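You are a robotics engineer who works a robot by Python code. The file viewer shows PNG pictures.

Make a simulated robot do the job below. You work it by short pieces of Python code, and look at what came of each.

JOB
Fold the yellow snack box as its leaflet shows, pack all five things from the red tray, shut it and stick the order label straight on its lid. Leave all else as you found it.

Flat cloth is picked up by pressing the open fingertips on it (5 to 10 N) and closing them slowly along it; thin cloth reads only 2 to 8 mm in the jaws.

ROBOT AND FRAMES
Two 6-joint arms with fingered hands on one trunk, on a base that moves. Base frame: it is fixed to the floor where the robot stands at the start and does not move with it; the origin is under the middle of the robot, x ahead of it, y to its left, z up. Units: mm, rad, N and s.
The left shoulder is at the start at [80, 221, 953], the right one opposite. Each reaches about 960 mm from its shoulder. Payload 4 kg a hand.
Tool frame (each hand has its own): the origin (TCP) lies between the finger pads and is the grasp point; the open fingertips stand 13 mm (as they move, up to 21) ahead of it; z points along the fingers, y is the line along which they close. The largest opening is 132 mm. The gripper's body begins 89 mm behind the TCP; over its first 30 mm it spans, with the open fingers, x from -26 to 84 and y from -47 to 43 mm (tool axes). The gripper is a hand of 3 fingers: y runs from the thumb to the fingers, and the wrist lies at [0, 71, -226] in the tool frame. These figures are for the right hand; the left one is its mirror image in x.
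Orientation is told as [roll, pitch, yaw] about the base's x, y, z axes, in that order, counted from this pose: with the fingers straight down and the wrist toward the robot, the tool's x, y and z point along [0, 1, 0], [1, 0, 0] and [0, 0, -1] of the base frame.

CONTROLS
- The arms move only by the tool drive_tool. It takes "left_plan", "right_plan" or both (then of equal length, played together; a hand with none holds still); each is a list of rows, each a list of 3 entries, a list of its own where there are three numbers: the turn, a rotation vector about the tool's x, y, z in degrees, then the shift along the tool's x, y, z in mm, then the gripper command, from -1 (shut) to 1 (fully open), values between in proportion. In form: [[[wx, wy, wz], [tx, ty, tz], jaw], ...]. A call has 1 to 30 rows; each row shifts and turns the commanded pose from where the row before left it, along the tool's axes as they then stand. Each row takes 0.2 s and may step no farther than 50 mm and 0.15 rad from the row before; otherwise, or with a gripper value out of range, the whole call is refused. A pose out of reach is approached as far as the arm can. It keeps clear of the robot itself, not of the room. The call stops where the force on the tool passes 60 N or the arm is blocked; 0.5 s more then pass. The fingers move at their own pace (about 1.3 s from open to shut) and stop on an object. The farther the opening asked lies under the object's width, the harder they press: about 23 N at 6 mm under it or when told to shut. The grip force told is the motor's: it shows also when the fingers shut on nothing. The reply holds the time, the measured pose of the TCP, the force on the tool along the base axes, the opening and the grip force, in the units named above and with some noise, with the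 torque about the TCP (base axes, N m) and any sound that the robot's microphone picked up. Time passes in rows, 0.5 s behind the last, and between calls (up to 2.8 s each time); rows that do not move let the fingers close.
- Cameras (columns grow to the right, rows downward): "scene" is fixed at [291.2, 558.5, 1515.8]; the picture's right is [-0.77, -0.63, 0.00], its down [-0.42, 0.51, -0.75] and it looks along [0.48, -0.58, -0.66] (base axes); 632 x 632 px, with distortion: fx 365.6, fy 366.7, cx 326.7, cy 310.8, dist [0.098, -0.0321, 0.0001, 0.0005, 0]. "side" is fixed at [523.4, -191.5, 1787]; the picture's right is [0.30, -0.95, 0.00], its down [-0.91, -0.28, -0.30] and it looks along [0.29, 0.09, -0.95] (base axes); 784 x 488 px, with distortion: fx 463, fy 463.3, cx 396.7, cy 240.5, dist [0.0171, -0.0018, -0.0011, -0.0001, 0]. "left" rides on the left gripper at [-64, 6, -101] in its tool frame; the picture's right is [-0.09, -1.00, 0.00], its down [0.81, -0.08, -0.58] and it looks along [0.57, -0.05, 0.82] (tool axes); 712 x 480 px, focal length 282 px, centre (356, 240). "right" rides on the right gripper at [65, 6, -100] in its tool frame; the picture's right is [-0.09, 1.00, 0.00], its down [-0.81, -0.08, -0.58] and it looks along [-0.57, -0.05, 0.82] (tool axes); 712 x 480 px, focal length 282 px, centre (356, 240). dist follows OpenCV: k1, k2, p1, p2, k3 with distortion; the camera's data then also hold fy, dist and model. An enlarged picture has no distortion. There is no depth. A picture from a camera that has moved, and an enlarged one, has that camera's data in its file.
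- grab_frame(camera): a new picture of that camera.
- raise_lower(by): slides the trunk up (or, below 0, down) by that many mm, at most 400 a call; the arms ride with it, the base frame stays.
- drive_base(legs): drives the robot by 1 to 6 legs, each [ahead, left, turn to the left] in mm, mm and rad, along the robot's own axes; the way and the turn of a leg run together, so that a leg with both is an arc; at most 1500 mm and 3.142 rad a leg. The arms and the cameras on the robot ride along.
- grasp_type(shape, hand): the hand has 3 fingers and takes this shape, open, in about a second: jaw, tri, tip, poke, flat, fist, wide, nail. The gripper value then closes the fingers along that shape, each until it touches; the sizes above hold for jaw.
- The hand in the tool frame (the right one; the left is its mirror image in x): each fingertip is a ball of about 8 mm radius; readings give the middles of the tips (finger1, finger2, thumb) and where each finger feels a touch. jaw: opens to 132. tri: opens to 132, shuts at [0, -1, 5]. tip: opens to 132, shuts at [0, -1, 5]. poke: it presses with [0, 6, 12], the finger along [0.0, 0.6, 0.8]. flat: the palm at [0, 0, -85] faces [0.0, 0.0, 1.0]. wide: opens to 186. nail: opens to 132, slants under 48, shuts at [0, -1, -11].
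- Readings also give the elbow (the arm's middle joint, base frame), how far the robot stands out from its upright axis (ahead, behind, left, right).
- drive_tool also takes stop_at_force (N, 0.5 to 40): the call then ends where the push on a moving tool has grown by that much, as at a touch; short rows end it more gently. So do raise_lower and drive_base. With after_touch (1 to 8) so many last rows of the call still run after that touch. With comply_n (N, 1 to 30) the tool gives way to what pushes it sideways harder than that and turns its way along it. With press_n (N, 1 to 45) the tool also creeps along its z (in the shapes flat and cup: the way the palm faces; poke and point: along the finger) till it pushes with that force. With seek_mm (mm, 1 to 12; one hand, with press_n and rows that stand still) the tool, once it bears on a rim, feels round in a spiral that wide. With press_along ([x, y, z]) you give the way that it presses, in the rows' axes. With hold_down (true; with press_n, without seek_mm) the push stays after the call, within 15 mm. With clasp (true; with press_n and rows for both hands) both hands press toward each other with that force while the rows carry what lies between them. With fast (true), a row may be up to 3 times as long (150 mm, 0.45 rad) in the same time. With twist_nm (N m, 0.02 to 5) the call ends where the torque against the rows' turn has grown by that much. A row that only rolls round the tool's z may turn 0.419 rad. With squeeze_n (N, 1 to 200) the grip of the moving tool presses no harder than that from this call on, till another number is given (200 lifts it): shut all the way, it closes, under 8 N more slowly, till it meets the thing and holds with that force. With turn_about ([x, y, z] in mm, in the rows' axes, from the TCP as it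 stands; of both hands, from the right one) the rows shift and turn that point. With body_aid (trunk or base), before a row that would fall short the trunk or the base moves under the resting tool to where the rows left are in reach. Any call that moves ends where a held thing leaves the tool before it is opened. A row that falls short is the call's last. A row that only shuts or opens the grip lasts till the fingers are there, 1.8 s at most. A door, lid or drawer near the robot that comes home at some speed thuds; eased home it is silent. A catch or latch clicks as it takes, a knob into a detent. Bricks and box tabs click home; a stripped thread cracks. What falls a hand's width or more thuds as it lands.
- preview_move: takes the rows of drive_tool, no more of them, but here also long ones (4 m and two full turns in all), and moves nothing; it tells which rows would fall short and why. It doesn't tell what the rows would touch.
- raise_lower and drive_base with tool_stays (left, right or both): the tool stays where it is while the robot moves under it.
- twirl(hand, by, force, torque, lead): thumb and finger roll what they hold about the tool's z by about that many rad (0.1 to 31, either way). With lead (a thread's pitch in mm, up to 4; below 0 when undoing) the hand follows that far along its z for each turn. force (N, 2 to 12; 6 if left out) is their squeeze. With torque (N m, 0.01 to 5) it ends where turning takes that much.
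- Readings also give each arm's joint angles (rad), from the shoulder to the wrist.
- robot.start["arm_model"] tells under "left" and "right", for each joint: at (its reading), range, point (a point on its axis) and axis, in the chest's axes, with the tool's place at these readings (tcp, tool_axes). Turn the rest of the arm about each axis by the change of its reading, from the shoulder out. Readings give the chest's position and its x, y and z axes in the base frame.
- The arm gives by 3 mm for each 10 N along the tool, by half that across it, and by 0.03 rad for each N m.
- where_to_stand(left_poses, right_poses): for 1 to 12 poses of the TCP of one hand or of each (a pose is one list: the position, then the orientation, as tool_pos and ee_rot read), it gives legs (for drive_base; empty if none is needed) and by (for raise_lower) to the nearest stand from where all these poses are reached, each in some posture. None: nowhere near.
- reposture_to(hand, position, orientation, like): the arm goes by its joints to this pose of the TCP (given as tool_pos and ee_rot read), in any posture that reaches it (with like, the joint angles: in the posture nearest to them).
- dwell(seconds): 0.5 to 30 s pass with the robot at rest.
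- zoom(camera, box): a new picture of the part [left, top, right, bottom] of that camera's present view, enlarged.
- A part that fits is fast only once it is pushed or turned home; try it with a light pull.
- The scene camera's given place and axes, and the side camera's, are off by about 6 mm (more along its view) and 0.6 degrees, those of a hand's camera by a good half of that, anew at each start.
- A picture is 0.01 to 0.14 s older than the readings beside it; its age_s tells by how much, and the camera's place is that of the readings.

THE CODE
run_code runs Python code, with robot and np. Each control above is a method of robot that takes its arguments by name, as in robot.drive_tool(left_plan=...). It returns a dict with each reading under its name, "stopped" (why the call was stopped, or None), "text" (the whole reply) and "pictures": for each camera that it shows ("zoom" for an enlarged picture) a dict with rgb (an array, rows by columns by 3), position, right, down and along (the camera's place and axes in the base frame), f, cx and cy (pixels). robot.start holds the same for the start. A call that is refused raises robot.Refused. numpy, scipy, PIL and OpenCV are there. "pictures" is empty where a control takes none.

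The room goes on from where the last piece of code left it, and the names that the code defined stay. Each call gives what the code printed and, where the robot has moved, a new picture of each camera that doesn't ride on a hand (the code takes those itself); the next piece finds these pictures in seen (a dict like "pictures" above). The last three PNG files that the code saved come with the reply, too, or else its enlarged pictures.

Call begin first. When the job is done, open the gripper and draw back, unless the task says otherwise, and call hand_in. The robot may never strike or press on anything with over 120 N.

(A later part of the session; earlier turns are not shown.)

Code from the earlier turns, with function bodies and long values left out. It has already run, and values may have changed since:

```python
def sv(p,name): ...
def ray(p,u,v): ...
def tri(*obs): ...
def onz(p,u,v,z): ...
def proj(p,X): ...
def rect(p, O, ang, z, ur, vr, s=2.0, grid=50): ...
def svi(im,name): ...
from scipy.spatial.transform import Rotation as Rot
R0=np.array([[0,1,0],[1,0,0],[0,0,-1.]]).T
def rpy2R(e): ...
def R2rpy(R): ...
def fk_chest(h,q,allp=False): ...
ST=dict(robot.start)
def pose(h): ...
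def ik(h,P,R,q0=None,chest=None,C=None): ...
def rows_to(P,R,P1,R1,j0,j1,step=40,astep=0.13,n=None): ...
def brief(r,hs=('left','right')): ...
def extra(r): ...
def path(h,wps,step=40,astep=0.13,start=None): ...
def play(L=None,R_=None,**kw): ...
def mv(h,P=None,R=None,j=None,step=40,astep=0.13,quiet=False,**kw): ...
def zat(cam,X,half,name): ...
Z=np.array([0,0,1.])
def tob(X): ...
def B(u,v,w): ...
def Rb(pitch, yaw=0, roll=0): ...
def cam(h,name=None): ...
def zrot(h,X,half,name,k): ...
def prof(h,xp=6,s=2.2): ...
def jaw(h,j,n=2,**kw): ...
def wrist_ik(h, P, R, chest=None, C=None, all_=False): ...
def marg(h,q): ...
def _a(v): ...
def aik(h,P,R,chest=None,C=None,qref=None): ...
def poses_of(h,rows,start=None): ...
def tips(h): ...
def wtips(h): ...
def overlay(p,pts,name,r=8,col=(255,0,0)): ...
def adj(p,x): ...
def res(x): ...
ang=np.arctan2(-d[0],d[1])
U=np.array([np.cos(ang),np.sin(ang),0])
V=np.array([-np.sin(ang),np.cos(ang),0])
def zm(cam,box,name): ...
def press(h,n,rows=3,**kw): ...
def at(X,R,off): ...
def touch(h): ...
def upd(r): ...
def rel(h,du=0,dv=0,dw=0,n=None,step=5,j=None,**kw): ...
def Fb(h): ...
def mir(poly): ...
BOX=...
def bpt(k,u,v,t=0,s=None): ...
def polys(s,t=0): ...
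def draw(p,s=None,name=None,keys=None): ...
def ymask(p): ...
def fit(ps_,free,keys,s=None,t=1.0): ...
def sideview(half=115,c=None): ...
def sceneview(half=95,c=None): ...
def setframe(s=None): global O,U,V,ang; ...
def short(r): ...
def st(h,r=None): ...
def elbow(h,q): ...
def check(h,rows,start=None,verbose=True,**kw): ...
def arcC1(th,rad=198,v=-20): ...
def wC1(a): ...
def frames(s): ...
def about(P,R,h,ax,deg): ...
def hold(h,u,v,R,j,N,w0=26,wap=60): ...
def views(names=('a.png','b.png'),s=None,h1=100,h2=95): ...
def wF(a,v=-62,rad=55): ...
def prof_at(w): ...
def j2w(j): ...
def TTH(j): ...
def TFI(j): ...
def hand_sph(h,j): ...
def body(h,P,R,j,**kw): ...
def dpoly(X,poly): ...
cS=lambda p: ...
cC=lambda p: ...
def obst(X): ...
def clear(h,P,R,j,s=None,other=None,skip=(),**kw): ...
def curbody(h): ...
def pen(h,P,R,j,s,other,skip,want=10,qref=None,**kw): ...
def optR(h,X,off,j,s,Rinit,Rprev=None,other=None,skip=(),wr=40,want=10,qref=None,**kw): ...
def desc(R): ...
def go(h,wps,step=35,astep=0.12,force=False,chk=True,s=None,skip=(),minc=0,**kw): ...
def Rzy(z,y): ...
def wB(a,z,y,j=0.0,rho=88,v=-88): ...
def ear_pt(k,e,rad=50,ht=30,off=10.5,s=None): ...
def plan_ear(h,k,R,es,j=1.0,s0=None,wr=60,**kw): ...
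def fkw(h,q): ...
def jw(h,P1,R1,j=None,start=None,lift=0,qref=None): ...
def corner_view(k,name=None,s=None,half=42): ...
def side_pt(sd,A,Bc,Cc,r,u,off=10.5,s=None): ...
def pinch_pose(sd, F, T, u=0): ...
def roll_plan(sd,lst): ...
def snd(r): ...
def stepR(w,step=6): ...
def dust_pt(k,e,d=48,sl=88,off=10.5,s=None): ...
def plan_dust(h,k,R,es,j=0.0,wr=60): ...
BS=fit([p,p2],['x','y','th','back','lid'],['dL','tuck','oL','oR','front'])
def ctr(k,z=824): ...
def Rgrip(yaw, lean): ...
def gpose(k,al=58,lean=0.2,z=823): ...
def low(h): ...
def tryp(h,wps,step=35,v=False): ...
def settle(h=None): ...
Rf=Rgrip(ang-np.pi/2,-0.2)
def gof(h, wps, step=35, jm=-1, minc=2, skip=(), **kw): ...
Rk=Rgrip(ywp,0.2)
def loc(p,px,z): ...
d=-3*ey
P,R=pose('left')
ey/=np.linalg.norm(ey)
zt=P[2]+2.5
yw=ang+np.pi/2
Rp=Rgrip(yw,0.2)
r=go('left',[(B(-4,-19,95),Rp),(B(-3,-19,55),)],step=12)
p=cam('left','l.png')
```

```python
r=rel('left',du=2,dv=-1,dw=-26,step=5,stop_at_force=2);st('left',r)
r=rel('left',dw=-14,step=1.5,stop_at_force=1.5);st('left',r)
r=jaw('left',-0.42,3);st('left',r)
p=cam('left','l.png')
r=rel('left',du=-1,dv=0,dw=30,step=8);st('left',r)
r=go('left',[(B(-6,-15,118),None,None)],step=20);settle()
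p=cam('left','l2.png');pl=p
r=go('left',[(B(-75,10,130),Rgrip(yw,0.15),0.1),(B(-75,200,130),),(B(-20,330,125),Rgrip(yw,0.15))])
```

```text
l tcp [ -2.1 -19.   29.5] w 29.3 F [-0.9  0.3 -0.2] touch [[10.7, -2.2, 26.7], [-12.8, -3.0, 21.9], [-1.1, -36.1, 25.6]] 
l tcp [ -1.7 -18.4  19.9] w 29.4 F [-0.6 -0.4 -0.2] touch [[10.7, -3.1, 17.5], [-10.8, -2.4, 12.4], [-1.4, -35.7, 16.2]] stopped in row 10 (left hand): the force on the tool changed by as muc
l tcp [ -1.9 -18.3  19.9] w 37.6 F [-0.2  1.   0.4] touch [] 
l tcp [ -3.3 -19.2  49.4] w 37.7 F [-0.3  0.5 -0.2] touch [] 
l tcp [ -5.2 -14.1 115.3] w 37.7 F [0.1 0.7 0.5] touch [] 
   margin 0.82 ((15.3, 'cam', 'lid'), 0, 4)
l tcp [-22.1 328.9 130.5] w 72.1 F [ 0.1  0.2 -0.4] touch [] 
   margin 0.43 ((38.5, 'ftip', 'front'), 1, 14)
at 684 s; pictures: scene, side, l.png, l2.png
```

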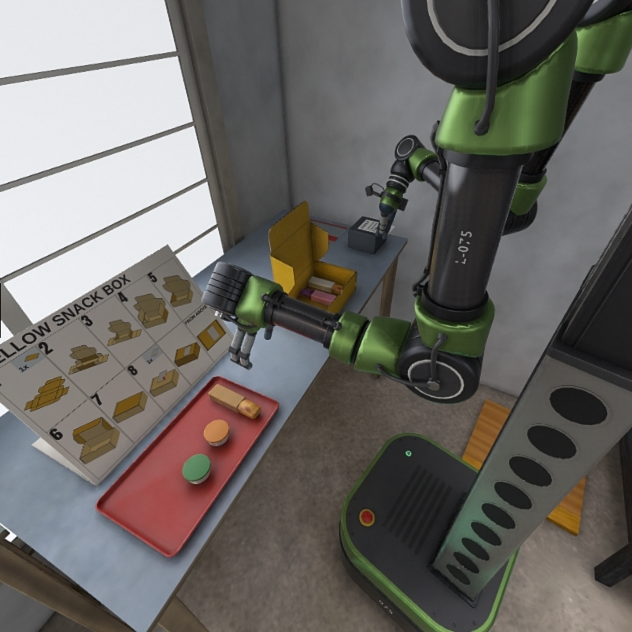

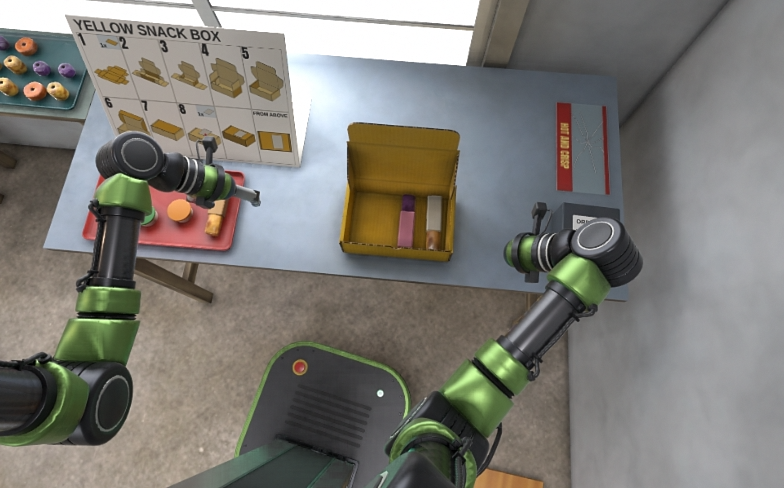

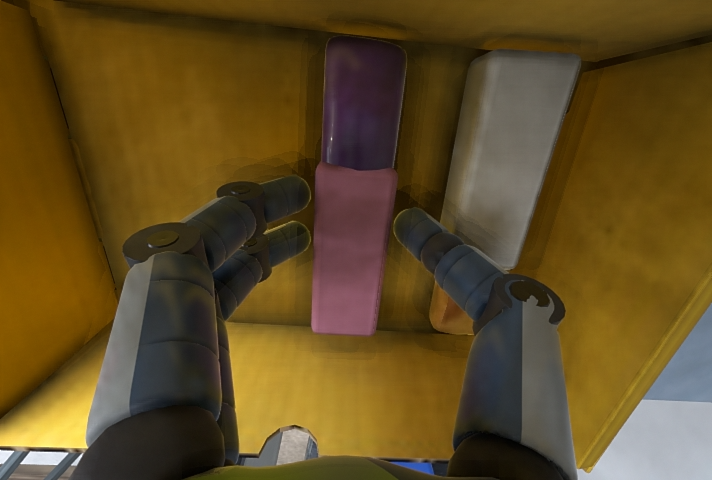

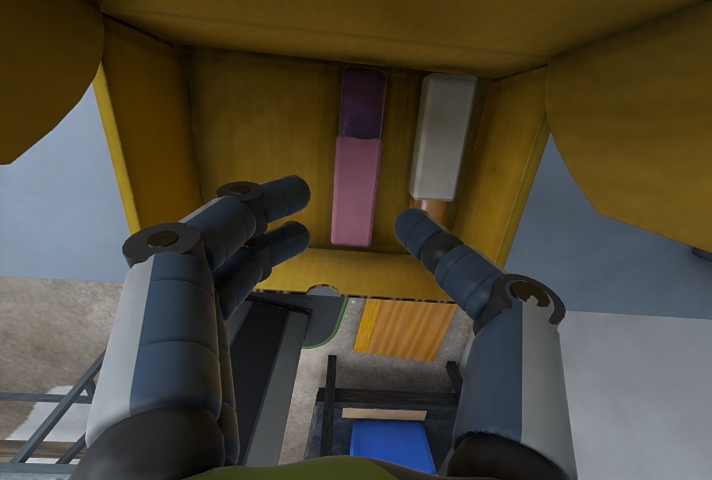

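```python
for nm,px,w in [('pink far',(364,68),22),('pink near',(351,246),22),('pink l',(333,240),23),('pink r',(371,243),23),('pink sl l',(339,137),23),('pink sl r',(382,140),23),('white l far',(428,75),24),('white r far',(477,78),24),('white l near',(415,198),24),('white r near',(456,201),24),('back',(300,57),3),('front',(320,249),3),('left',(187,100),3),('right',(485,100),3)]:
    print(nm,tob(onz(pl,*px,801+w)).round(1))
r=gof('right',[(B(-75,-150,140),Rf,1.0),(B(-70,40,140),),(B(-6,40,125),),(B(-5,40,60),)])
settle('right')
r=mv('right',B(-4,40,31),Rf,step=4,stop_at_force=2,quiet=True);st('right',r);print(low('right'))
p=cam('right','r.png')
```

```text
pink far [ 65.8 -14.   22. ]
pink near [-58.2 -15.6  22. ]
pink l [-53.6  -0.9  23. ]
pink r [-53.9 -31.2  23. ]
pink sl l [23.5 -0.9 23. ]
pink sl r [ 24.1 -30.5  23. ]
white l far [ 65.2 -54.8  24. ]
white r far [ 66.4 -86.3  24. ]
white l near [-14.3 -60.   24. ]
white r near [-14.1 -91.2  24. ]
back [71.1 29.3  3. ]
front [-71.9  10.8   3. ]
left [ 37.9 108.9   3. ]
right [  56.4 -103.8    3. ]
r tcp [-2.9 39.1 60.4] w 0.0 F [ 0.2 -0.  -0.7] touch [] 
   margin 0.06 (15.7, 'cam', 'lid', 12)
r tcp [-5.1 40.  59.7] w 0.0 F [-0.1  0.6 -0.1] touch [] 
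r tcp [-4.8 40.3 29.8] w 0.0 F [-0.2 -0.5  0.5] touch [] 
[[10.4, 15.4, 17.0], [-13.0, 14.6, 11.5], [-4.6, 17.4, 29.2]]
at 690 s; pictures: scene, side, r.png
```

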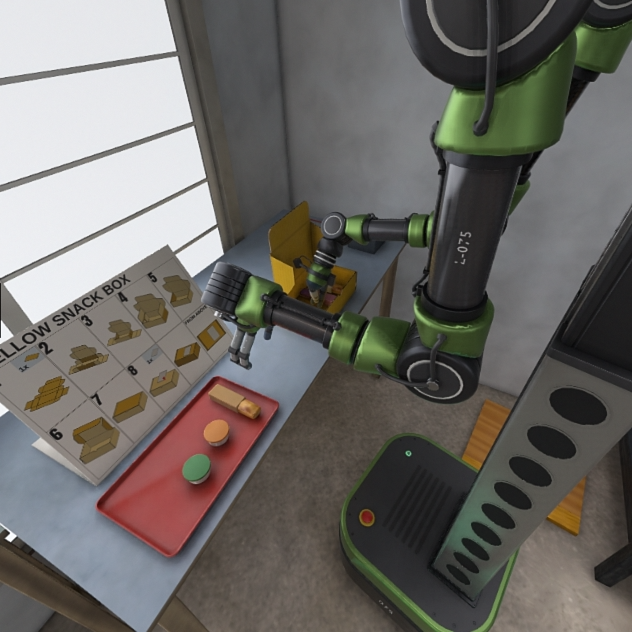

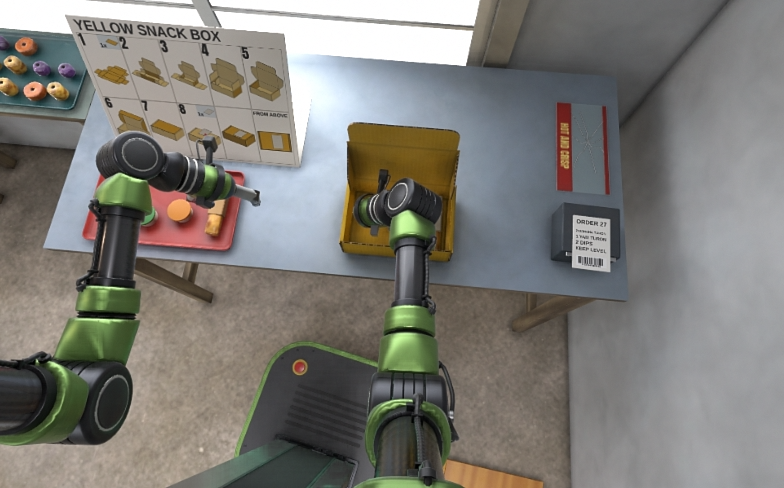

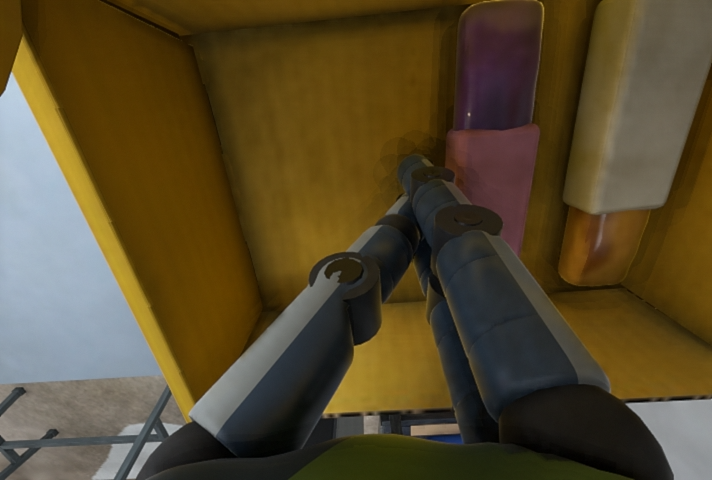

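```python
r=rel('right',du=2,dv=-35,dw=0.8,step=4,stop_at_force=3);st('right',r);print(low('right'))
p=cam('right','r.png')
r=gof('right',[(B(-3,14,36),None,1.0),(B(-4,14,70),Rf),(B(-6,14,120),),(B(-70,-20,140),),(B(-95,-225,150),Rgrip(ang-np.pi/2-0.1,-0.2))],step=30)
p1,p2=views(('a.png','b.png'))
```

```text
r tcp [-2.3  6.1 31.7] w 0.0 F [ 0.2 -0.2  0.4] touch [] 
[[12.9, -18.8, 19.0], [-10.4, -19.7, 13.5], [-2.0, -16.8, 31.1]]
r tcp [ -95.9 -227.9  150.8] w 0.0 F [-0.5 -0.6 -0.1] touch [] 
   margin 0.09 (13.2, 'cam', 'lid', 0)
at 696 s; pictures: scene, side, r.png, a.png, b.png
```

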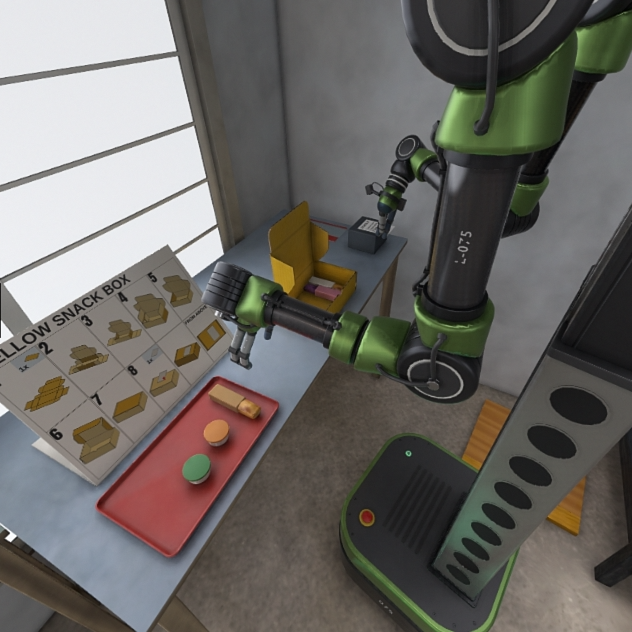

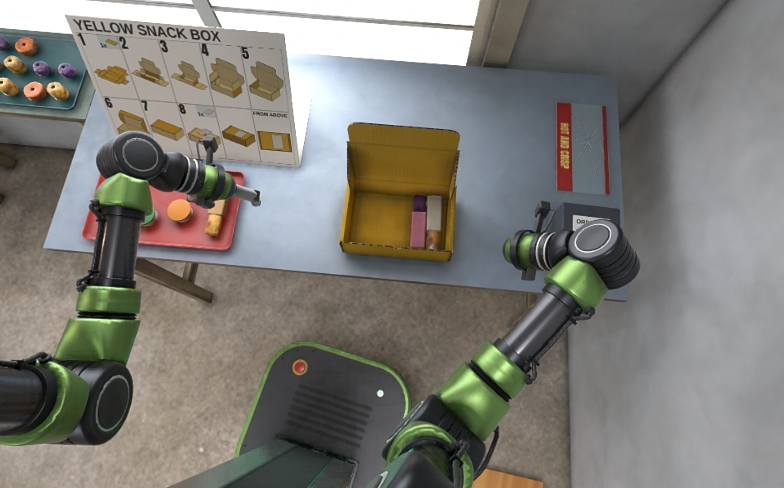

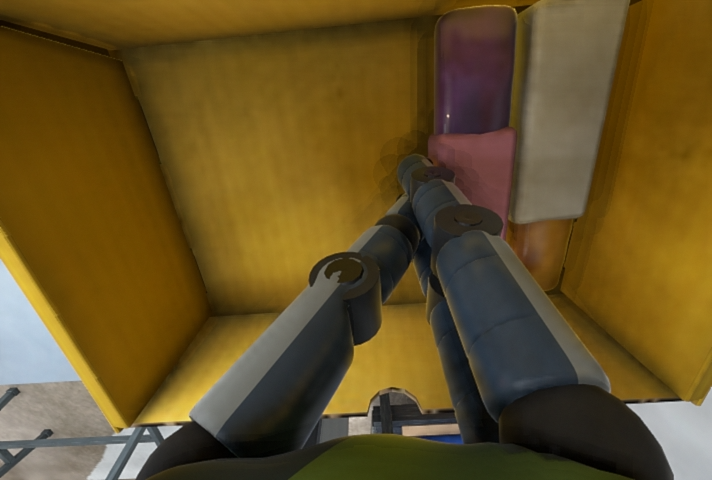

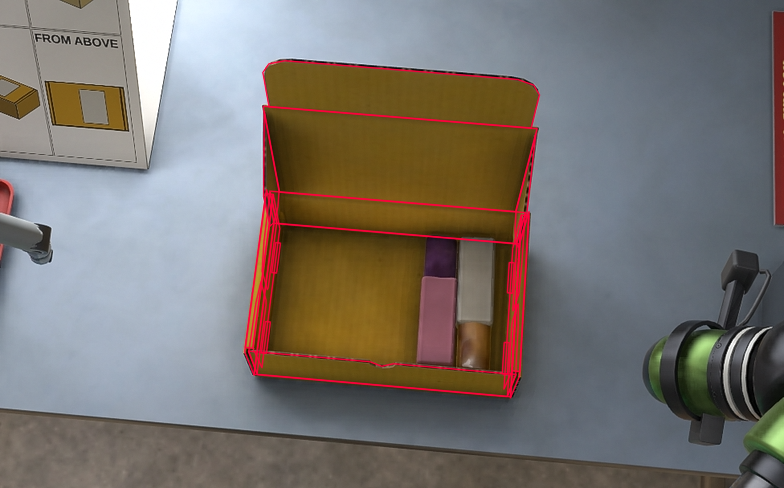

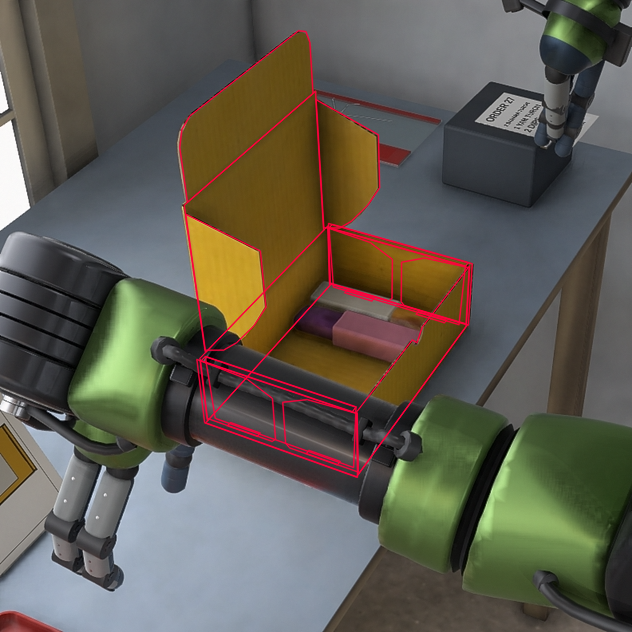

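```python
Go=np.array([730.5,387.7,822])-9*V;Gg=np.array([699.4,458.6,822])-9*V
print(tob(Go),tob(Gg))
Ro=Rgrip(np.radians(180),0.2)
r=go('left',[(B(-10,400,110),Rgrip(np.radians(140),0.15),0.05),(Go+np.array([0,0,50]),Ro)])
settle('left')
p=cam('left','l.png')
```

```text
[-18.9  484.29  21.  ] [-34.2  560.18  21.  ]
l tcp [-19.6 484.   69.8] w 69.3 F [ 0.3 -1.  -0.7] touch [] 
   margin 0.49 ((55.8, 'ftip', 'table'), 11, 12)
l tcp [-19.5 484.5  69.4] w 69.3 F [-0.9  0.5  0.7] touch []
at 700 s; pictures: scene, side, l.png
```

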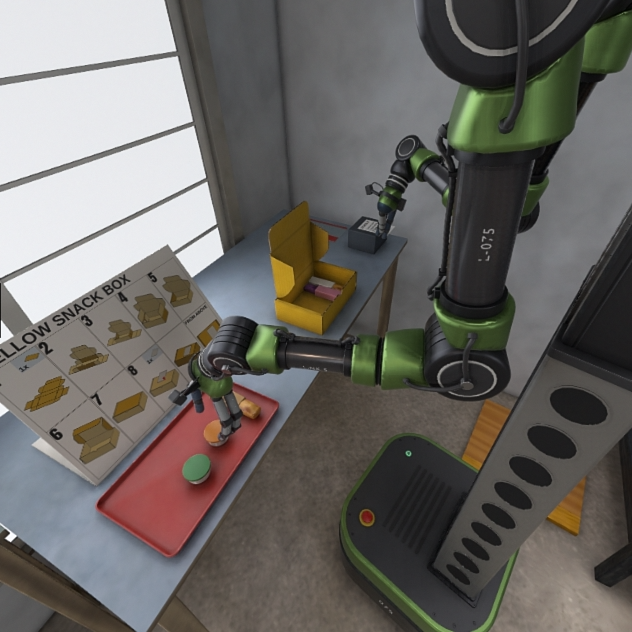

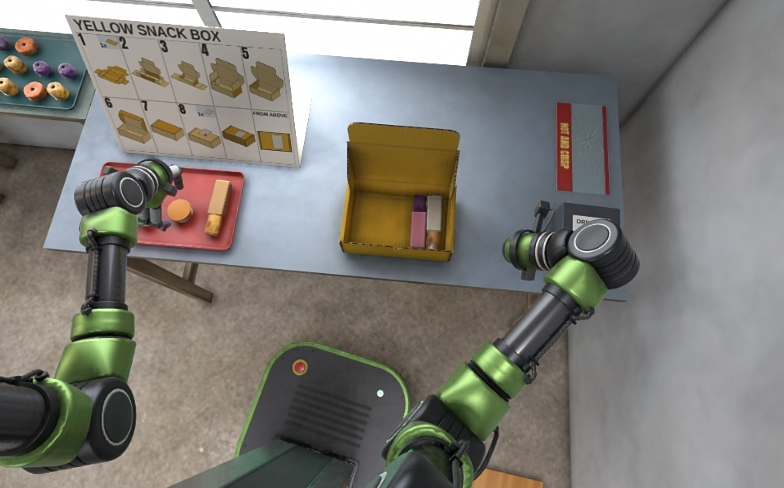

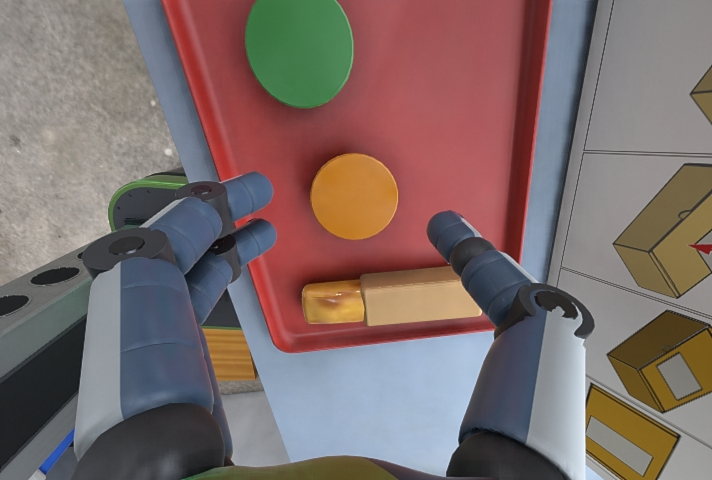

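```python
import cv2
def tubfit(p,px,z,tol=28):
    im=p['rgb'].astype(np.uint8);hsv=cv2.cvtColor(cv2.GaussianBlur(im,(3,3),0),cv2.COLOR_RGB2HSV).astype(int)
    h0,s0,v0=hsv[px[1],px[0]];dh=np.abs(hsv[...,0]-h0);dh=np.minimum(dh,180-dh)
    m=((dh<6)&(hsv[...,1]>s0-60)&(hsv[...,2]>v0*0.6)).astype(np.uint8)
    n,lab=cv2.connectedComponents(m);m=(lab==lab[px[1],px[0]]).astype(np.uint8)
    c=max(cv2.findContours(m,cv2.RETR_EXTERNAL,cv2.CHAIN_APPROX_NONE)[0],key=len)[:,0,:].astype(float)
    X=np.array([onz(p,a,b,z) for a,b in c])[:,:2]
    for it in range(3):
        s=np.linalg.lstsq(np.c_[2*X,np.ones(len(X))],(X**2).sum(1),rcond=None)[0];C=s[:2];rr=np.sqrt(s[2]+C@C)
        e=np.abs(np.linalg.norm(X-C,axis=1)-rr);X=X[e<max(1.0,2*np.median(e))]
    return np.r_[C,z],rr
C,rr=tubfit(p,(354,196),823);print(tob(C),rr)
Cg,rg=tubfit(p,(300,50),823);print(tob(Cg),rg)
P,R=pose('left');ey=R[:,1].copy();ey[2]=0;ey/=np.linalg.norm(ey);ea=np.cross(ey,Z)
T=C-1.0*ea+0.5*ey
r=mv('left',np.r_[T[:2],845],Ro,0.0,step=6,quiet=True);settle('left')
p=cam('left','l.png');C2,r2=tubfit(p,(354,200),823);print(tob(C2),r2)
```

```text
[-18.52 485.41  22.  ] 25.245620364138052
[-34.71 561.11  22.  ] 24.50764940967055
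l tcp [-19.4 485.2  43.7] w 65.1 F [ 0.1  0.7 -0.2] touch [] 
[-18.57 483.73  22.  ] 25.31819240413688
at 702 s; pictures: scene, side, l.png
```

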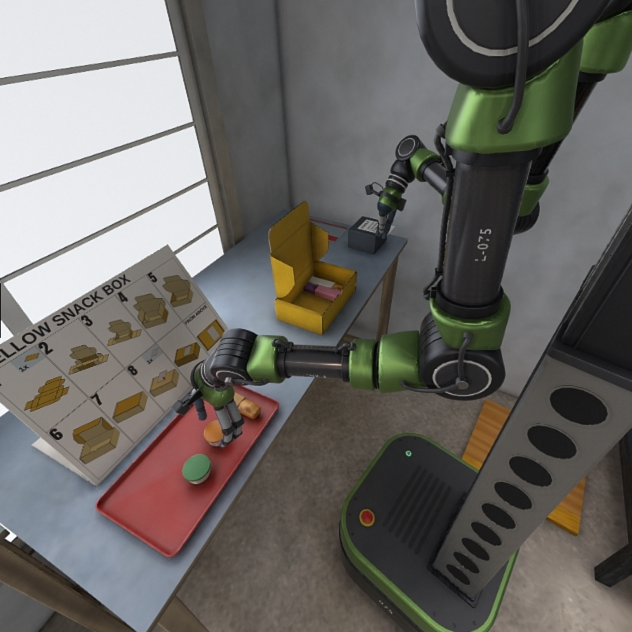

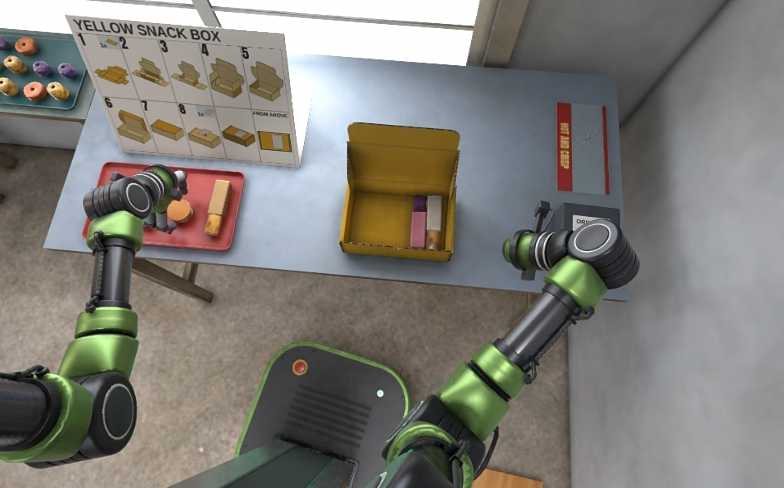

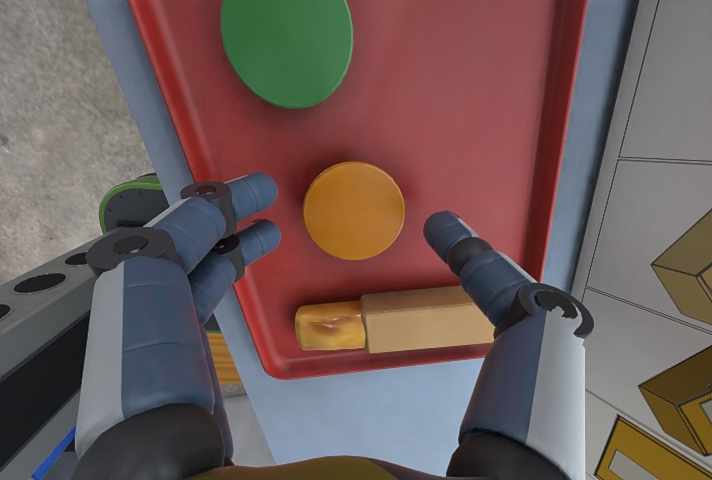

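```python
r=rel('left',dv=-1,dw=-21.8,step=3,stop_at_force=2);st('left',r)
r=jaw('left',-0.2,2,squeeze_n=7);st('left',r)
r=jaw('left',-1,3);st('left',r);gz=pose('left')[0][2]
p=cam('left','l.png')
r=rel('left',dw=40,step=8);st('left',r)
settle('left')
p=cam('left','l2.png')
```

```text
l tcp [-19.  486.9  21.9] w 65.1 F [0.8 0.2 0.2] touch [] 
l tcp [-19.  486.9  21.9] w 51.6 F [ 0.1 -0.  -0.2] touch [] 
l tcp [-19.  486.9  21.8] w 40.9 F [ 0.6  0.6 -0.2] touch [[-41.4, 501.7, 23.2], [-42.8, 482.7, 15.7], [2.1, 482.9, 22.5]] 
l tcp [-19.3 486.   64.6] w 40.8 F [ 0.  -0.3 -0.4] touch [[-40.9, 501.2, 66.1], [-43.3, 482.0, 57.6], [2.5, 482.3, 64.6]] 
l tcp [-19.  486.1  64.6] w 40.8 F [ 0.6 -0.4  0.3] touch [[-39.9, 501.3, 66.1], [-43.6, 482.5, 57.4], [2.4, 481.6, 65.2]]
at 709 s; pictures: scene, side, l.png, l2.png
```

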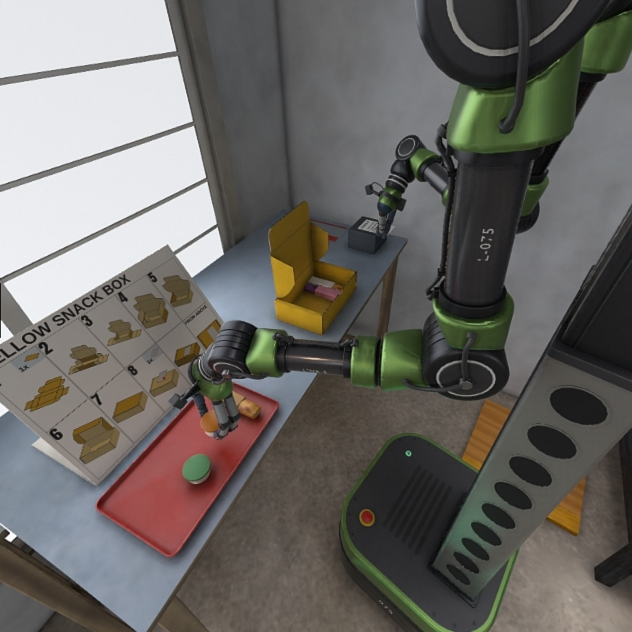

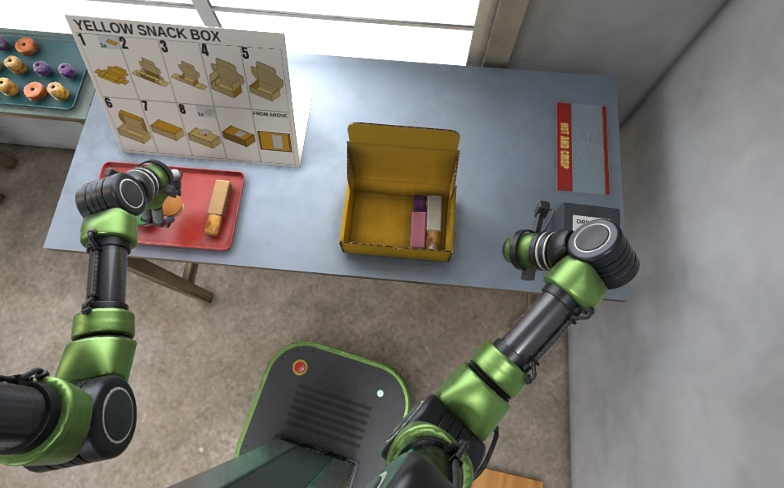

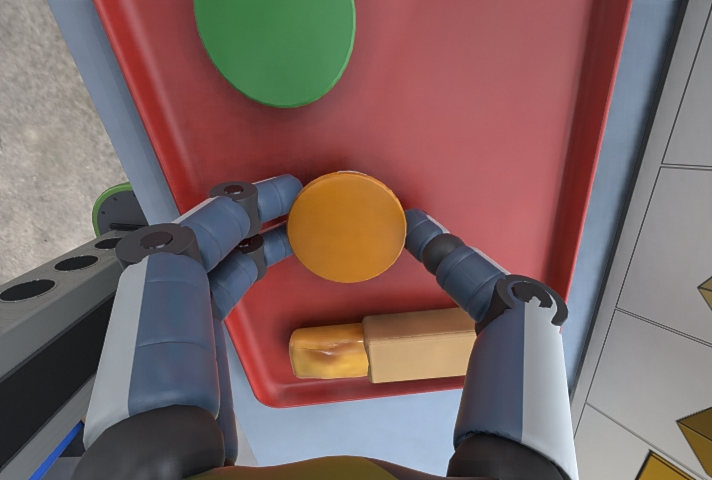

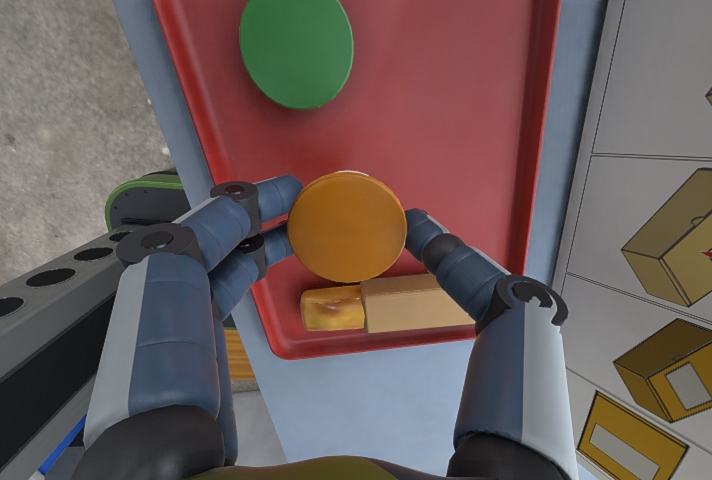

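```python
Rp=Rgrip(yw,0.22)
for u,v,w in [(0,25,115),(3,27,80),(5,30,50),(6,30,21)]:
    print(u,v,w,clear('left',B(u,v,w),Rp,-0.38)[:3],clear('left',B(u,v,w),Rp,-0.12)[:3])
r=go('left',[(B(-10,460,95),Ro,-1),(B(-5,330,115),Rgrip(yw,0.18)),(B(-70,200,125),),(B(-70,40,125),),(B(-30,22,120),Rp),(B(-2,22,110),Rp)],step=30)
settle('left')
r=go('left',[(B(2,24,80),Rp),(B(4,27,48),)],step=12)
settle('left')
p=cam('left','l.png')
```

```text
0 25 115 [(8.2, 'fprox', 'dL'), (8.7, 'fmid', 'dL'), (14.5, 'cam', 'tuck')] [(5.1, 'fprox', 'dL'), (5.6, 'fmid', 'dL'), (12.8, 'ftip', 'dL')]
3 27 80 [(10.2, 'fprox', 'dL'), (10.6, 'cam', 'lid'), (10.7, 'fmid', 'dL')] [(6.8, 'fprox', 'dL'), (7.3, 'fmid', 'dL'), (10.6, 'cam', 'lid')]
5 30 50 [(7.8, 'cam', 'lid'), (12.6, 'fprox', 'iL'), (12.6, 'fprox', 'sL')] [(7.8, 'cam', 'lid'), (9.8, 'fprox', 'iL'), (9.8, 'fprox', 'sL')]
6 30 21 [(2.5, 'ftip', 'base'), (4.4, 'ttip', 'base'), (5.5, 'ftip', 'table')] [(2.5, 'ftip', 'base'), (4.3, 'ttip', 'base'), (5.5, 'ftip', 'table')]
l tcp [ -2.3  16.5 106.6] w 40.7 F [-1.  -0.4  0.3] touch [[8.1, 39.4, 107.1], [-10.8, 38.8, 100.8], [-1.0, -6.7, 105.5]] 
   margin 0.36 ((16.4, 'cam', 'tuck'), 27, 28)
l tcp [ -2.2  16.6 106.6] w 40.7 F [-0.6 -0.3 -0.3] touch [[7.5, 40.7, 106.5], [-11.4, 39.4, 100.2], [-0.6, -6.3, 105.9]] 
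l tcp [ 3.6 27.1 48.4] w 40.7 F [ 0.2 -0.1 -1.1] touch [[14.0, 50.4, 48.7], [-5.0, 49.1, 42.9], [4.6, 4.3, 46.9]] 
   margin 0.90 ((8.8, 'cam', 'lid'), 5, 6)
l tcp [ 3.6 27.3 48.3] w 40.7 F [-0.4  0.8 -0.4] touch [[13.3, 50.8, 48.4], [-5.3, 48.8, 41.9], [4.5, 4.2, 47.6]]
at 717 s; pictures: scene, side, l.png
```

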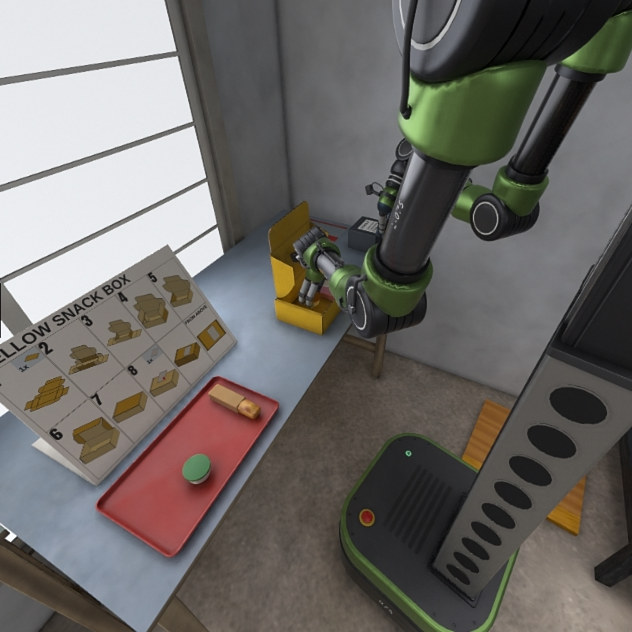

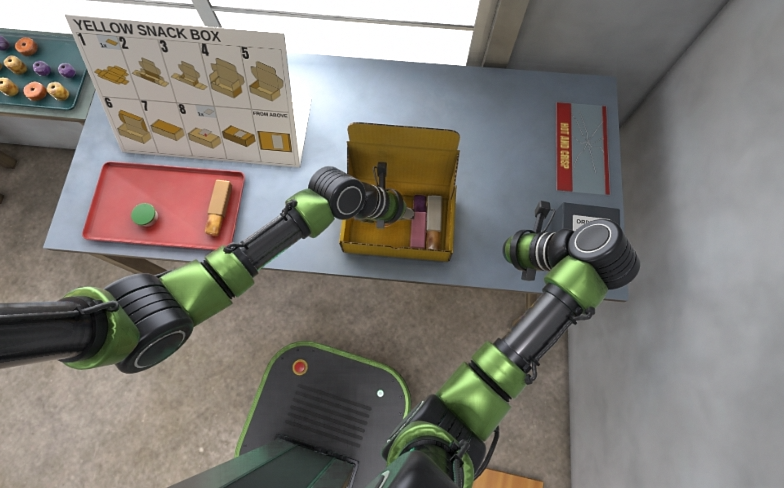

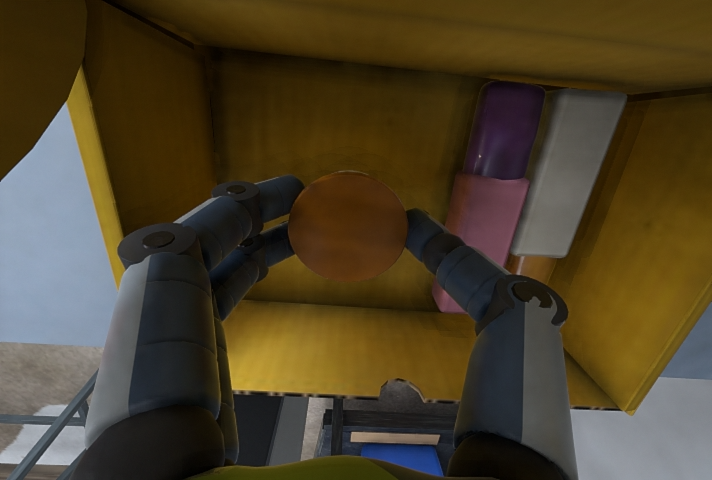

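```python
r=rel('left',du=1.5,dv=3,dw=-18,step=5,stop_at_force=2);st('left',r)
r=rel('left',dw=-14,step=1.5,stop_at_force=1.5);st('left',r)
r=jaw('left',-0.3,2);r=jaw('left',-0.12,2);st('left',r)
p=cam('left','l.png')
r=rel('left',du=-1,dv=0,dw=28,step=7);st('left',r)
r=go('left',[(B(0,22,80),None,None),(B(-12,18,118),None,None)],step=20);settle()
p=cam('left','l2.png');pl=p
C,rr=tubfit(pl,(352,175),801+25);print(tob(C),rr)
r=go('left',[(B(-75,30,130),Rgrip(yw,0.15),0.0),(B(-75,200,130),),(B(-20,330,125),Rgrip(yw,0.15))])
```

```text
l tcp [ 5.9 33.6 30.9] w 40.7 F [0.4 0.7 0. ] touch [[16.0, 57.9, 30.6], [-3.3, 55.6, 25.5], [6.7, 10.6, 30.3]] 
l tcp [ 6.6 33.5 20.9] w 40.7 F [0.2 0.1 0.3] touch [[17.6, 56.3, 22.2], [-1.4, 55.3, 15.5], [7.9, 10.0, 20.6]] stopped in row 9 (left hand): the force on the tool changed by as much
l tcp [ 6.3 33.2 21. ] w 57.3 F [0.6 0.2 0.2] touch [] 
l tcp [ 4.8 32.4 48.1] w 57.3 F [-0.2  0.9 -0.3] touch [] 
l tcp [ -9.2  19.4 118.3] w 57.3 F [-0.2  0.4 -0.4] touch [] 
   margin 0.85 ((10.7, 'cam', 'lid'), 0, 5)
[ 7.46 35.92 25.  ] 24.69245538819455
l tcp [-24.7 332.2 129.3] w 65.1 F [-0.7 -0.2 -0.2] touch [] 
   margin 0.44 ((38.7, 'fmid', 'dL'), 0, 12)
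at 729 s; pictures: scene, side, l.png, l2.png
```

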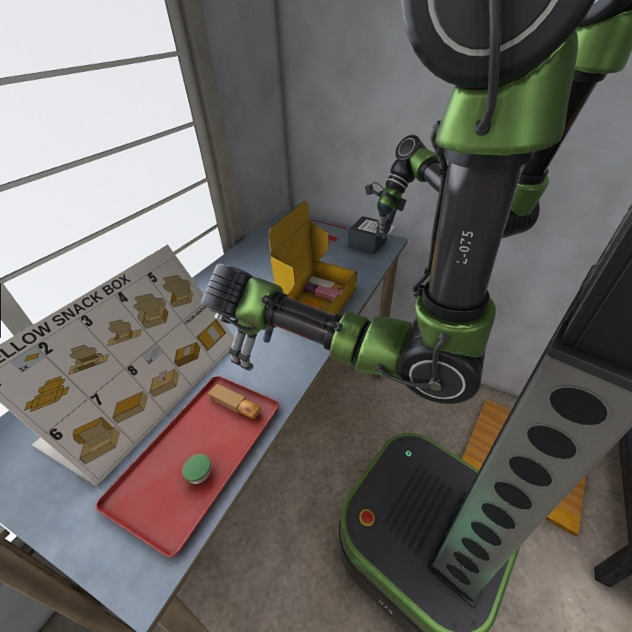

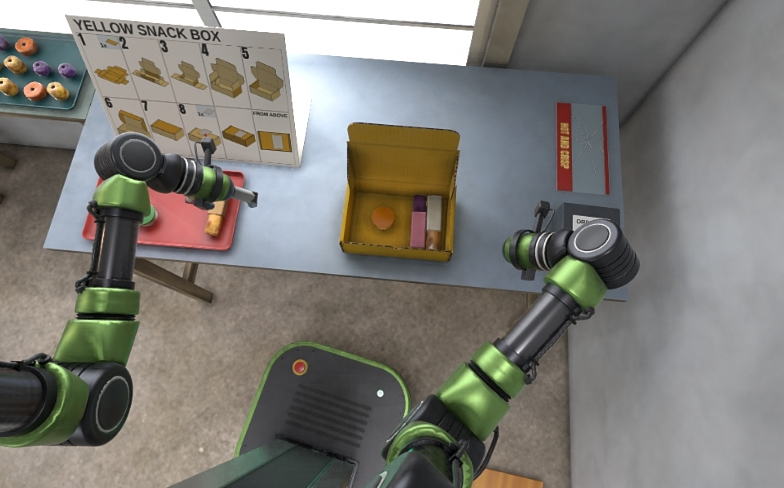

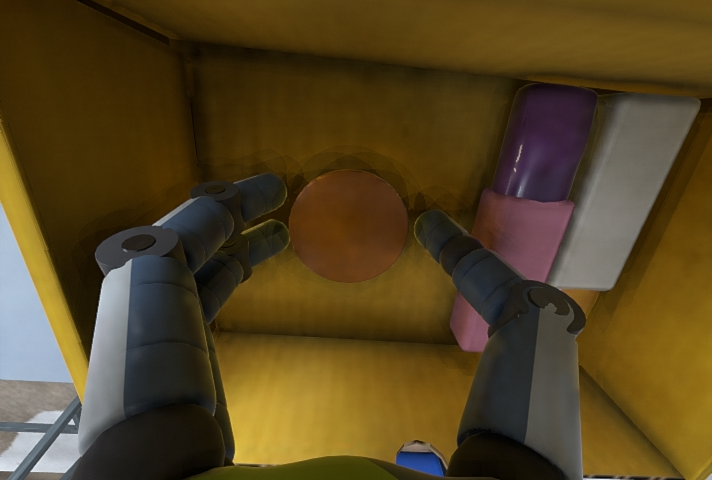

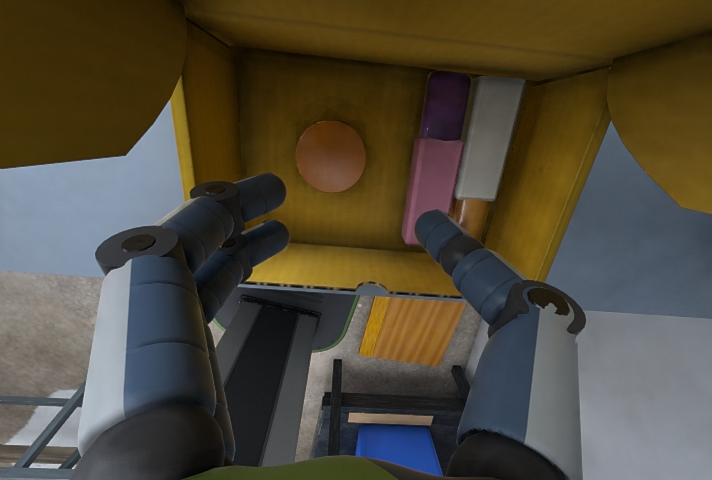

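```python
FT=np.array([0,24.8,15.7])
def Rpush(phi,t,l=0): # box-frame heading of tool y, tilt of fingers toward +y, lean
    return Rot.from_euler('z',ang+np.radians(phi)).as_matrix()@R0@Rot.from_euler('x',-t).as_matrix()@Rot.from_euler('y',l).as_matrix()
DIG=('ftip','fmid','fprox','ttip','tmid','tprox')
def flatpts(P,R):
    L=[np.linspace([x,24.8,15.7],[x,39,-75],8) for x in(-12,12)]+[np.linspace([0,22,0.8],[0,-10,-38],4),np.linspace([0,-10,-38],[0,-34,-80],4)]
    X=np.vstack(L);rad=np.r_[np.linspace(8,12,8),np.linspace(8,12,8),np.linspace(8,11,4),[12]*4]
    return X@R.T+P,rad
def flatclear(P,R,s=None):
    X,rad=flatpts(P,R);s=BS if s is None else s
    return sorted((round(float((dpoly((X-t)@Rk,BOX[k][3])-1.5-rad).min()),1),k) for k,(Rk,t) in frames(s).items() if k!='base')[:2]
d=np.array([np.cos(np.radians(42)),np.sin(np.radians(42))])
for t in (0.15,0.25,0.35):
  R=Rpush(42,t);print('t',t,np.round([R[:,2]@U,R[:,2]@V],2))
  for c,w in [(np.array([7.5,34])-42*d,110),(np.array([7.5,34])-42*d,13.5),(np.array([43,66])-31.5*d,13.5)]:
    P=B(c[0],c[1],w)-R@FT;q=aik('right',P,R)
    print(c.round(0),w,None if q is None else (q.round(2),round(marg('right',q),2),elbow('right',q).round(0)),[x for x in clear('right',P,R,-1) if x[1] not in DIG][:2],flatclear(P,R))
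print(ST['right_joint angles'],robot.start['arm_model']['right'] if 0 else '')
```

```text
t 0.15 [0.11 0.1 ]
[-24.   6.] 110 (array([-0.34,  0.17,  0.  ,  1.49, -0.35, -2.1 , -0.71]), -0.1, array([ 173., -188., -363.])) [(61.0, 'wrist', 'tuck'), (72.9, 'palm', 'dR')] [(47.4, 'front'), (79.2, 'lid')]
[-24.   6.] 13.5 (array([-0.34,  0.22,  0.  ,  1.15, -0.31, -1.82, -0.61]), 0.19, array([ 189., -182., -357.])) [(31.6, 'palm', 'front'), (34.0, 'wrist', 'tuck')] [(-2.3, 'front'), (58.4, 'iR')]
[20. 45.] 13.5 (array([-0.41,  0.38,  0.  ,  0.9 , -0.27, -1.76, -0.52]), 0.24, array([ 239., -151., -332.])) [(-9.3, 'wrist', 'tuck'), (5.9, 'wrist', 'lid')] [(33.4, 'lid'), (34.3, 'back')]
t 0.25 [0.18 0.17]
[-24.   6.] 110 (array([-0.31,  0.11,  0.  ,  1.56, -0.29, -2.03, -0.72]), -0.02, array([ 154., -197., -368.])) [(71.5, 'palm', 'dR'), (75.6, 'wrist', 'tuck')] [(47.4, 'front'), (81.1, 'lid')]
[-24.   6.] 13.5 (array([-0.31,  0.15,  0.  ,  1.23, -0.26, -1.75, -0.63]), 0.26, array([ 169., -192., -364.])) [(25.0, 'palm', 'front'), (45.8, 'cam', 'front')] [(-6.8, 'front'), (51.6, 'iR')]
[20. 45.] 13.5 (array([-0.38,  0.31,  0.  ,  1.01, -0.23, -1.71, -0.55]), 0.3, array([ 217., -165., -345.])) [(9.0, 'wrist', 'tuck'), (20.4, 'wrist', 'lid')] [(25.4, 'front'), (36.9, 'back')]
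t 0.35 [0.25 0.23]
[-24.   6.] 110 (array([-0.27,  0.06,  0.  ,  1.62, -0.23, -1.95, -0.73]), 0.06, array([ 137., -205., -371.])) [(71.2, 'palm', 'dR'), (89.8, 'wrist', 'tuck')] [(47.4, 'front'), (81.1, 'lid')]
[-24.   6.] 13.5 (array([-0.27,  0.1 ,  0.  ,  1.29, -0.21, -1.66, -0.66]), 0.34, array([ 151., -201., -369.])) [(18.2, 'palm', 'front'), (45.8, 'palm', 'iR')] [(-10.7, 'front'), (46.3, 'iR')]
[20. 45.] 13.5 (array([-0.35,  0.24,  0.  ,  1.1 , -0.19, -1.64, -0.57]), 0.37, array([ 198., -177., -354.])) [(27.0, 'wrist', 'tuck'), (29.7, 'palm', 'front')] [(16.7, 'front'), (36.9, 'back')]
[0.466, 0.033, 0.0, 1.714, 0.73, -1.93, 1.124]
at 729 s; pictures: none, as the robot has not moved
```

```python
def fpose(c,phi,t,w=13.5,back=31.5,l=0):
    R=Rpush(phi,t,l);d=np.array([np.cos(np.radians(phi)),np.sin(np.radians(phi))]);f=np.array(c)-back*d
    return B(f[0],f[1],w)-R@FT,R
seq=[((7.5,34),62,0.3,100,42),((7.5,34),62,0.25,13.5,42),((7.5,34),62,0.25,13.5,31.5),((14,46),55,0.25,13.5,31.5),((23,55),43,0.25,13.5,31.5),((33,61.5),37,0.3,13.5,31.5),((43,66),33,0.32,13.5,31.5),((43,66),40,0.35,13.5,42),((43,66),45,0.35,100,52)]
for s_ in seq:
    P,R=fpose(*s_);q=aik('right',P,R)
    print(s_,None if q is None else (q.round(2),round(marg('right',q),2)),[x for x in clear('right',P,R,-1) if x[1] not in DIG][:1],flatclear(P,R)[:1])
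wps=[(B(-80,-150,135),Rpush(-60,0.25,-0.2),1.0),(B(-60,-90,130),Rpush(-10,0.42,0)),(B(-50,-50,125),Rpush(35,0.42,0)),fpose(*seq[0])]
tryp('right',wps,v=True)
```

```text
((7.5, 34), 62, 0.3, 100, 42) (array([-0.25,  0.14,  0.  ,  1.5 , -0.35, -1.83, -1.1 ]), 0.17) [(33.3, 'palm', 'dR')] [(49.2, 'front')]
((7.5, 34), 62, 0.25, 13.5, 42) (array([-0.28,  0.2 ,  0.  ,  1.17, -0.38, -1.61, -0.98]), 0.39) [(24.1, 'palm', 'dR')] [(16.6, 'front')]
((7.5, 34), 62, 0.25, 13.5, 31.5) (array([-0.3 ,  0.22,  0.  ,  1.14, -0.37, -1.62, -0.96]), 0.39) [(27.2, 'palm', 'dR')] [(21.3, 'front')]
((14, 46), 55, 0.25, 13.5, 31.5) (array([-0.33,  0.23,  0.  ,  1.13, -0.33, -1.66, -0.82]), 0.34) [(30.1, 'wrist', 'tuck')] [(17.3, 'front')]
((23, 55), 43, 0.25, 13.5, 31.5) (array([-0.36,  0.24,  0.  ,  1.11, -0.25, -1.73, -0.59]), 0.28) [(28.4, 'wrist', 'tuck')] [(10.9, 'front')]
((33, 61.5), 37, 0.3, 13.5, 31.5) (array([-0.37,  0.23,  0.  ,  1.12, -0.18, -1.71, -0.48]), 0.3) [(27.9, 'palm', 'front')] [(7.9, 'front')]
((43, 66), 33, 0.32, 13.5, 31.5) (array([-0.38,  0.25,  0.  ,  1.1 , -0.15, -1.69, -0.4 ]), 0.31) [(27.7, 'wrist', 'tuck')] [(11.0, 'front')]
((43, 66), 40, 0.35, 13.5, 42) (array([-0.34,  0.21,  0.  ,  1.14, -0.18, -1.65, -0.55]), 0.35) [(24.6, 'palm', 'front')] [(7.2, 'front')]
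((43, 66), 45, 0.35, 100, 52) (array([-0.32,  0.15,  0.  ,  1.48, -0.23, -1.9 , -0.72]), 0.11) [(57.6, 'wrist', 'tuck')] [(50.5, 'lid')]
0 [ -95. -216.  149.] [ 0.4   0.05  0.    1.7   0.66 -1.96  1.11] [ 130. -243. -372.] (64.1, 'ttip', 'oR')
2 [ -90. -194.  144.] [ 0.27  0.07  0.    1.68  0.52 -2.02  1.09] [ 141. -238. -371.] (52.1, 'ttip', 'oR')
4 [ -85. -172.  140.] [ 0.14  0.1   0.    1.63  0.39 -2.07  1.05] [ 154. -231. -368.] (48.5, 'cam', 'dR')
6 [ -80. -150.  135.] [ 0.01  0.14  0.    1.57  0.26 -2.12  1.02] [ 167. -222. -366.] (26.0, 'cam', 'dR')
8 [ -76. -137.  134.] [-0.03  0.1   0.    1.62  0.2  -2.12  0.81] [ 152. -219. -369.] (47.2, 'cam', 'dR')
10 [ -71. -123.  133.] [-0.06  0.06  0.    1.67  0.15 -2.11  0.61] [ 138. -217. -372.] (42.1, 'fprox', 'dR')
12 [ -67. -110.  132.] [-0.08  0.02  0.    1.71  0.09 -2.08  0.4 ] [ 124. -217. -374.] (20.6, 'fmid', 'dR')
14 [-62. -97. 131.] [-0.1  -0.01  0.    1.74  0.04 -2.03  0.18] [ 112. -218. -375.] (-3.8, 'ftip', 'dR')
16 [-59. -84. 129.] [-0.11 -0.02  0.    1.75 -0.01 -2.   -0.04] [ 107. -218. -375.] (-5.1, 'ftip', 'dR')
18 [-56. -73. 128.] [-0.13 -0.02  0.    1.74 -0.07 -1.99 -0.26] [ 110. -217. -375.] (18.1, 'fmid', 'dR')
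20 [-53. -61. 126.] [-0.14 -0.01  0.    1.72 -0.13 -1.96 -0.49] [ 114. -216. -375.] (35.5, 'ttip', 'front')
22 [-50. -50. 125.] [-0.16  0.01  0.    1.7  -0.18 -1.93 -0.71] [ 119. -214. -374.] (26.0, 'ttip', 'front')
24 [-40. -41. 118.] [-0.2   0.06  0.    1.62 -0.25 -1.9  -0.87] [ 137. -209. -371.] (10.0, 'ttip', 'front')
26 [-30. -32. 111.] [-0.23  0.11  0.    1.54 -0.32 -1.86 -1.02] [ 155. -203. -368.] (1.6, 'ttip', 'front')
28 marg -0.12 elbow 252 (-5.1, 'ftip', 'dR', 16) right hand would fall short: row 4, 5, 6, 7 (row 4: joint 5 at its end (1 is at the shoulder); short by 10.0 mm and 0.105 rad; another posture of the arm reaches the last pose; with body_aid the robot
at 729 s; pictures: scene, side
```

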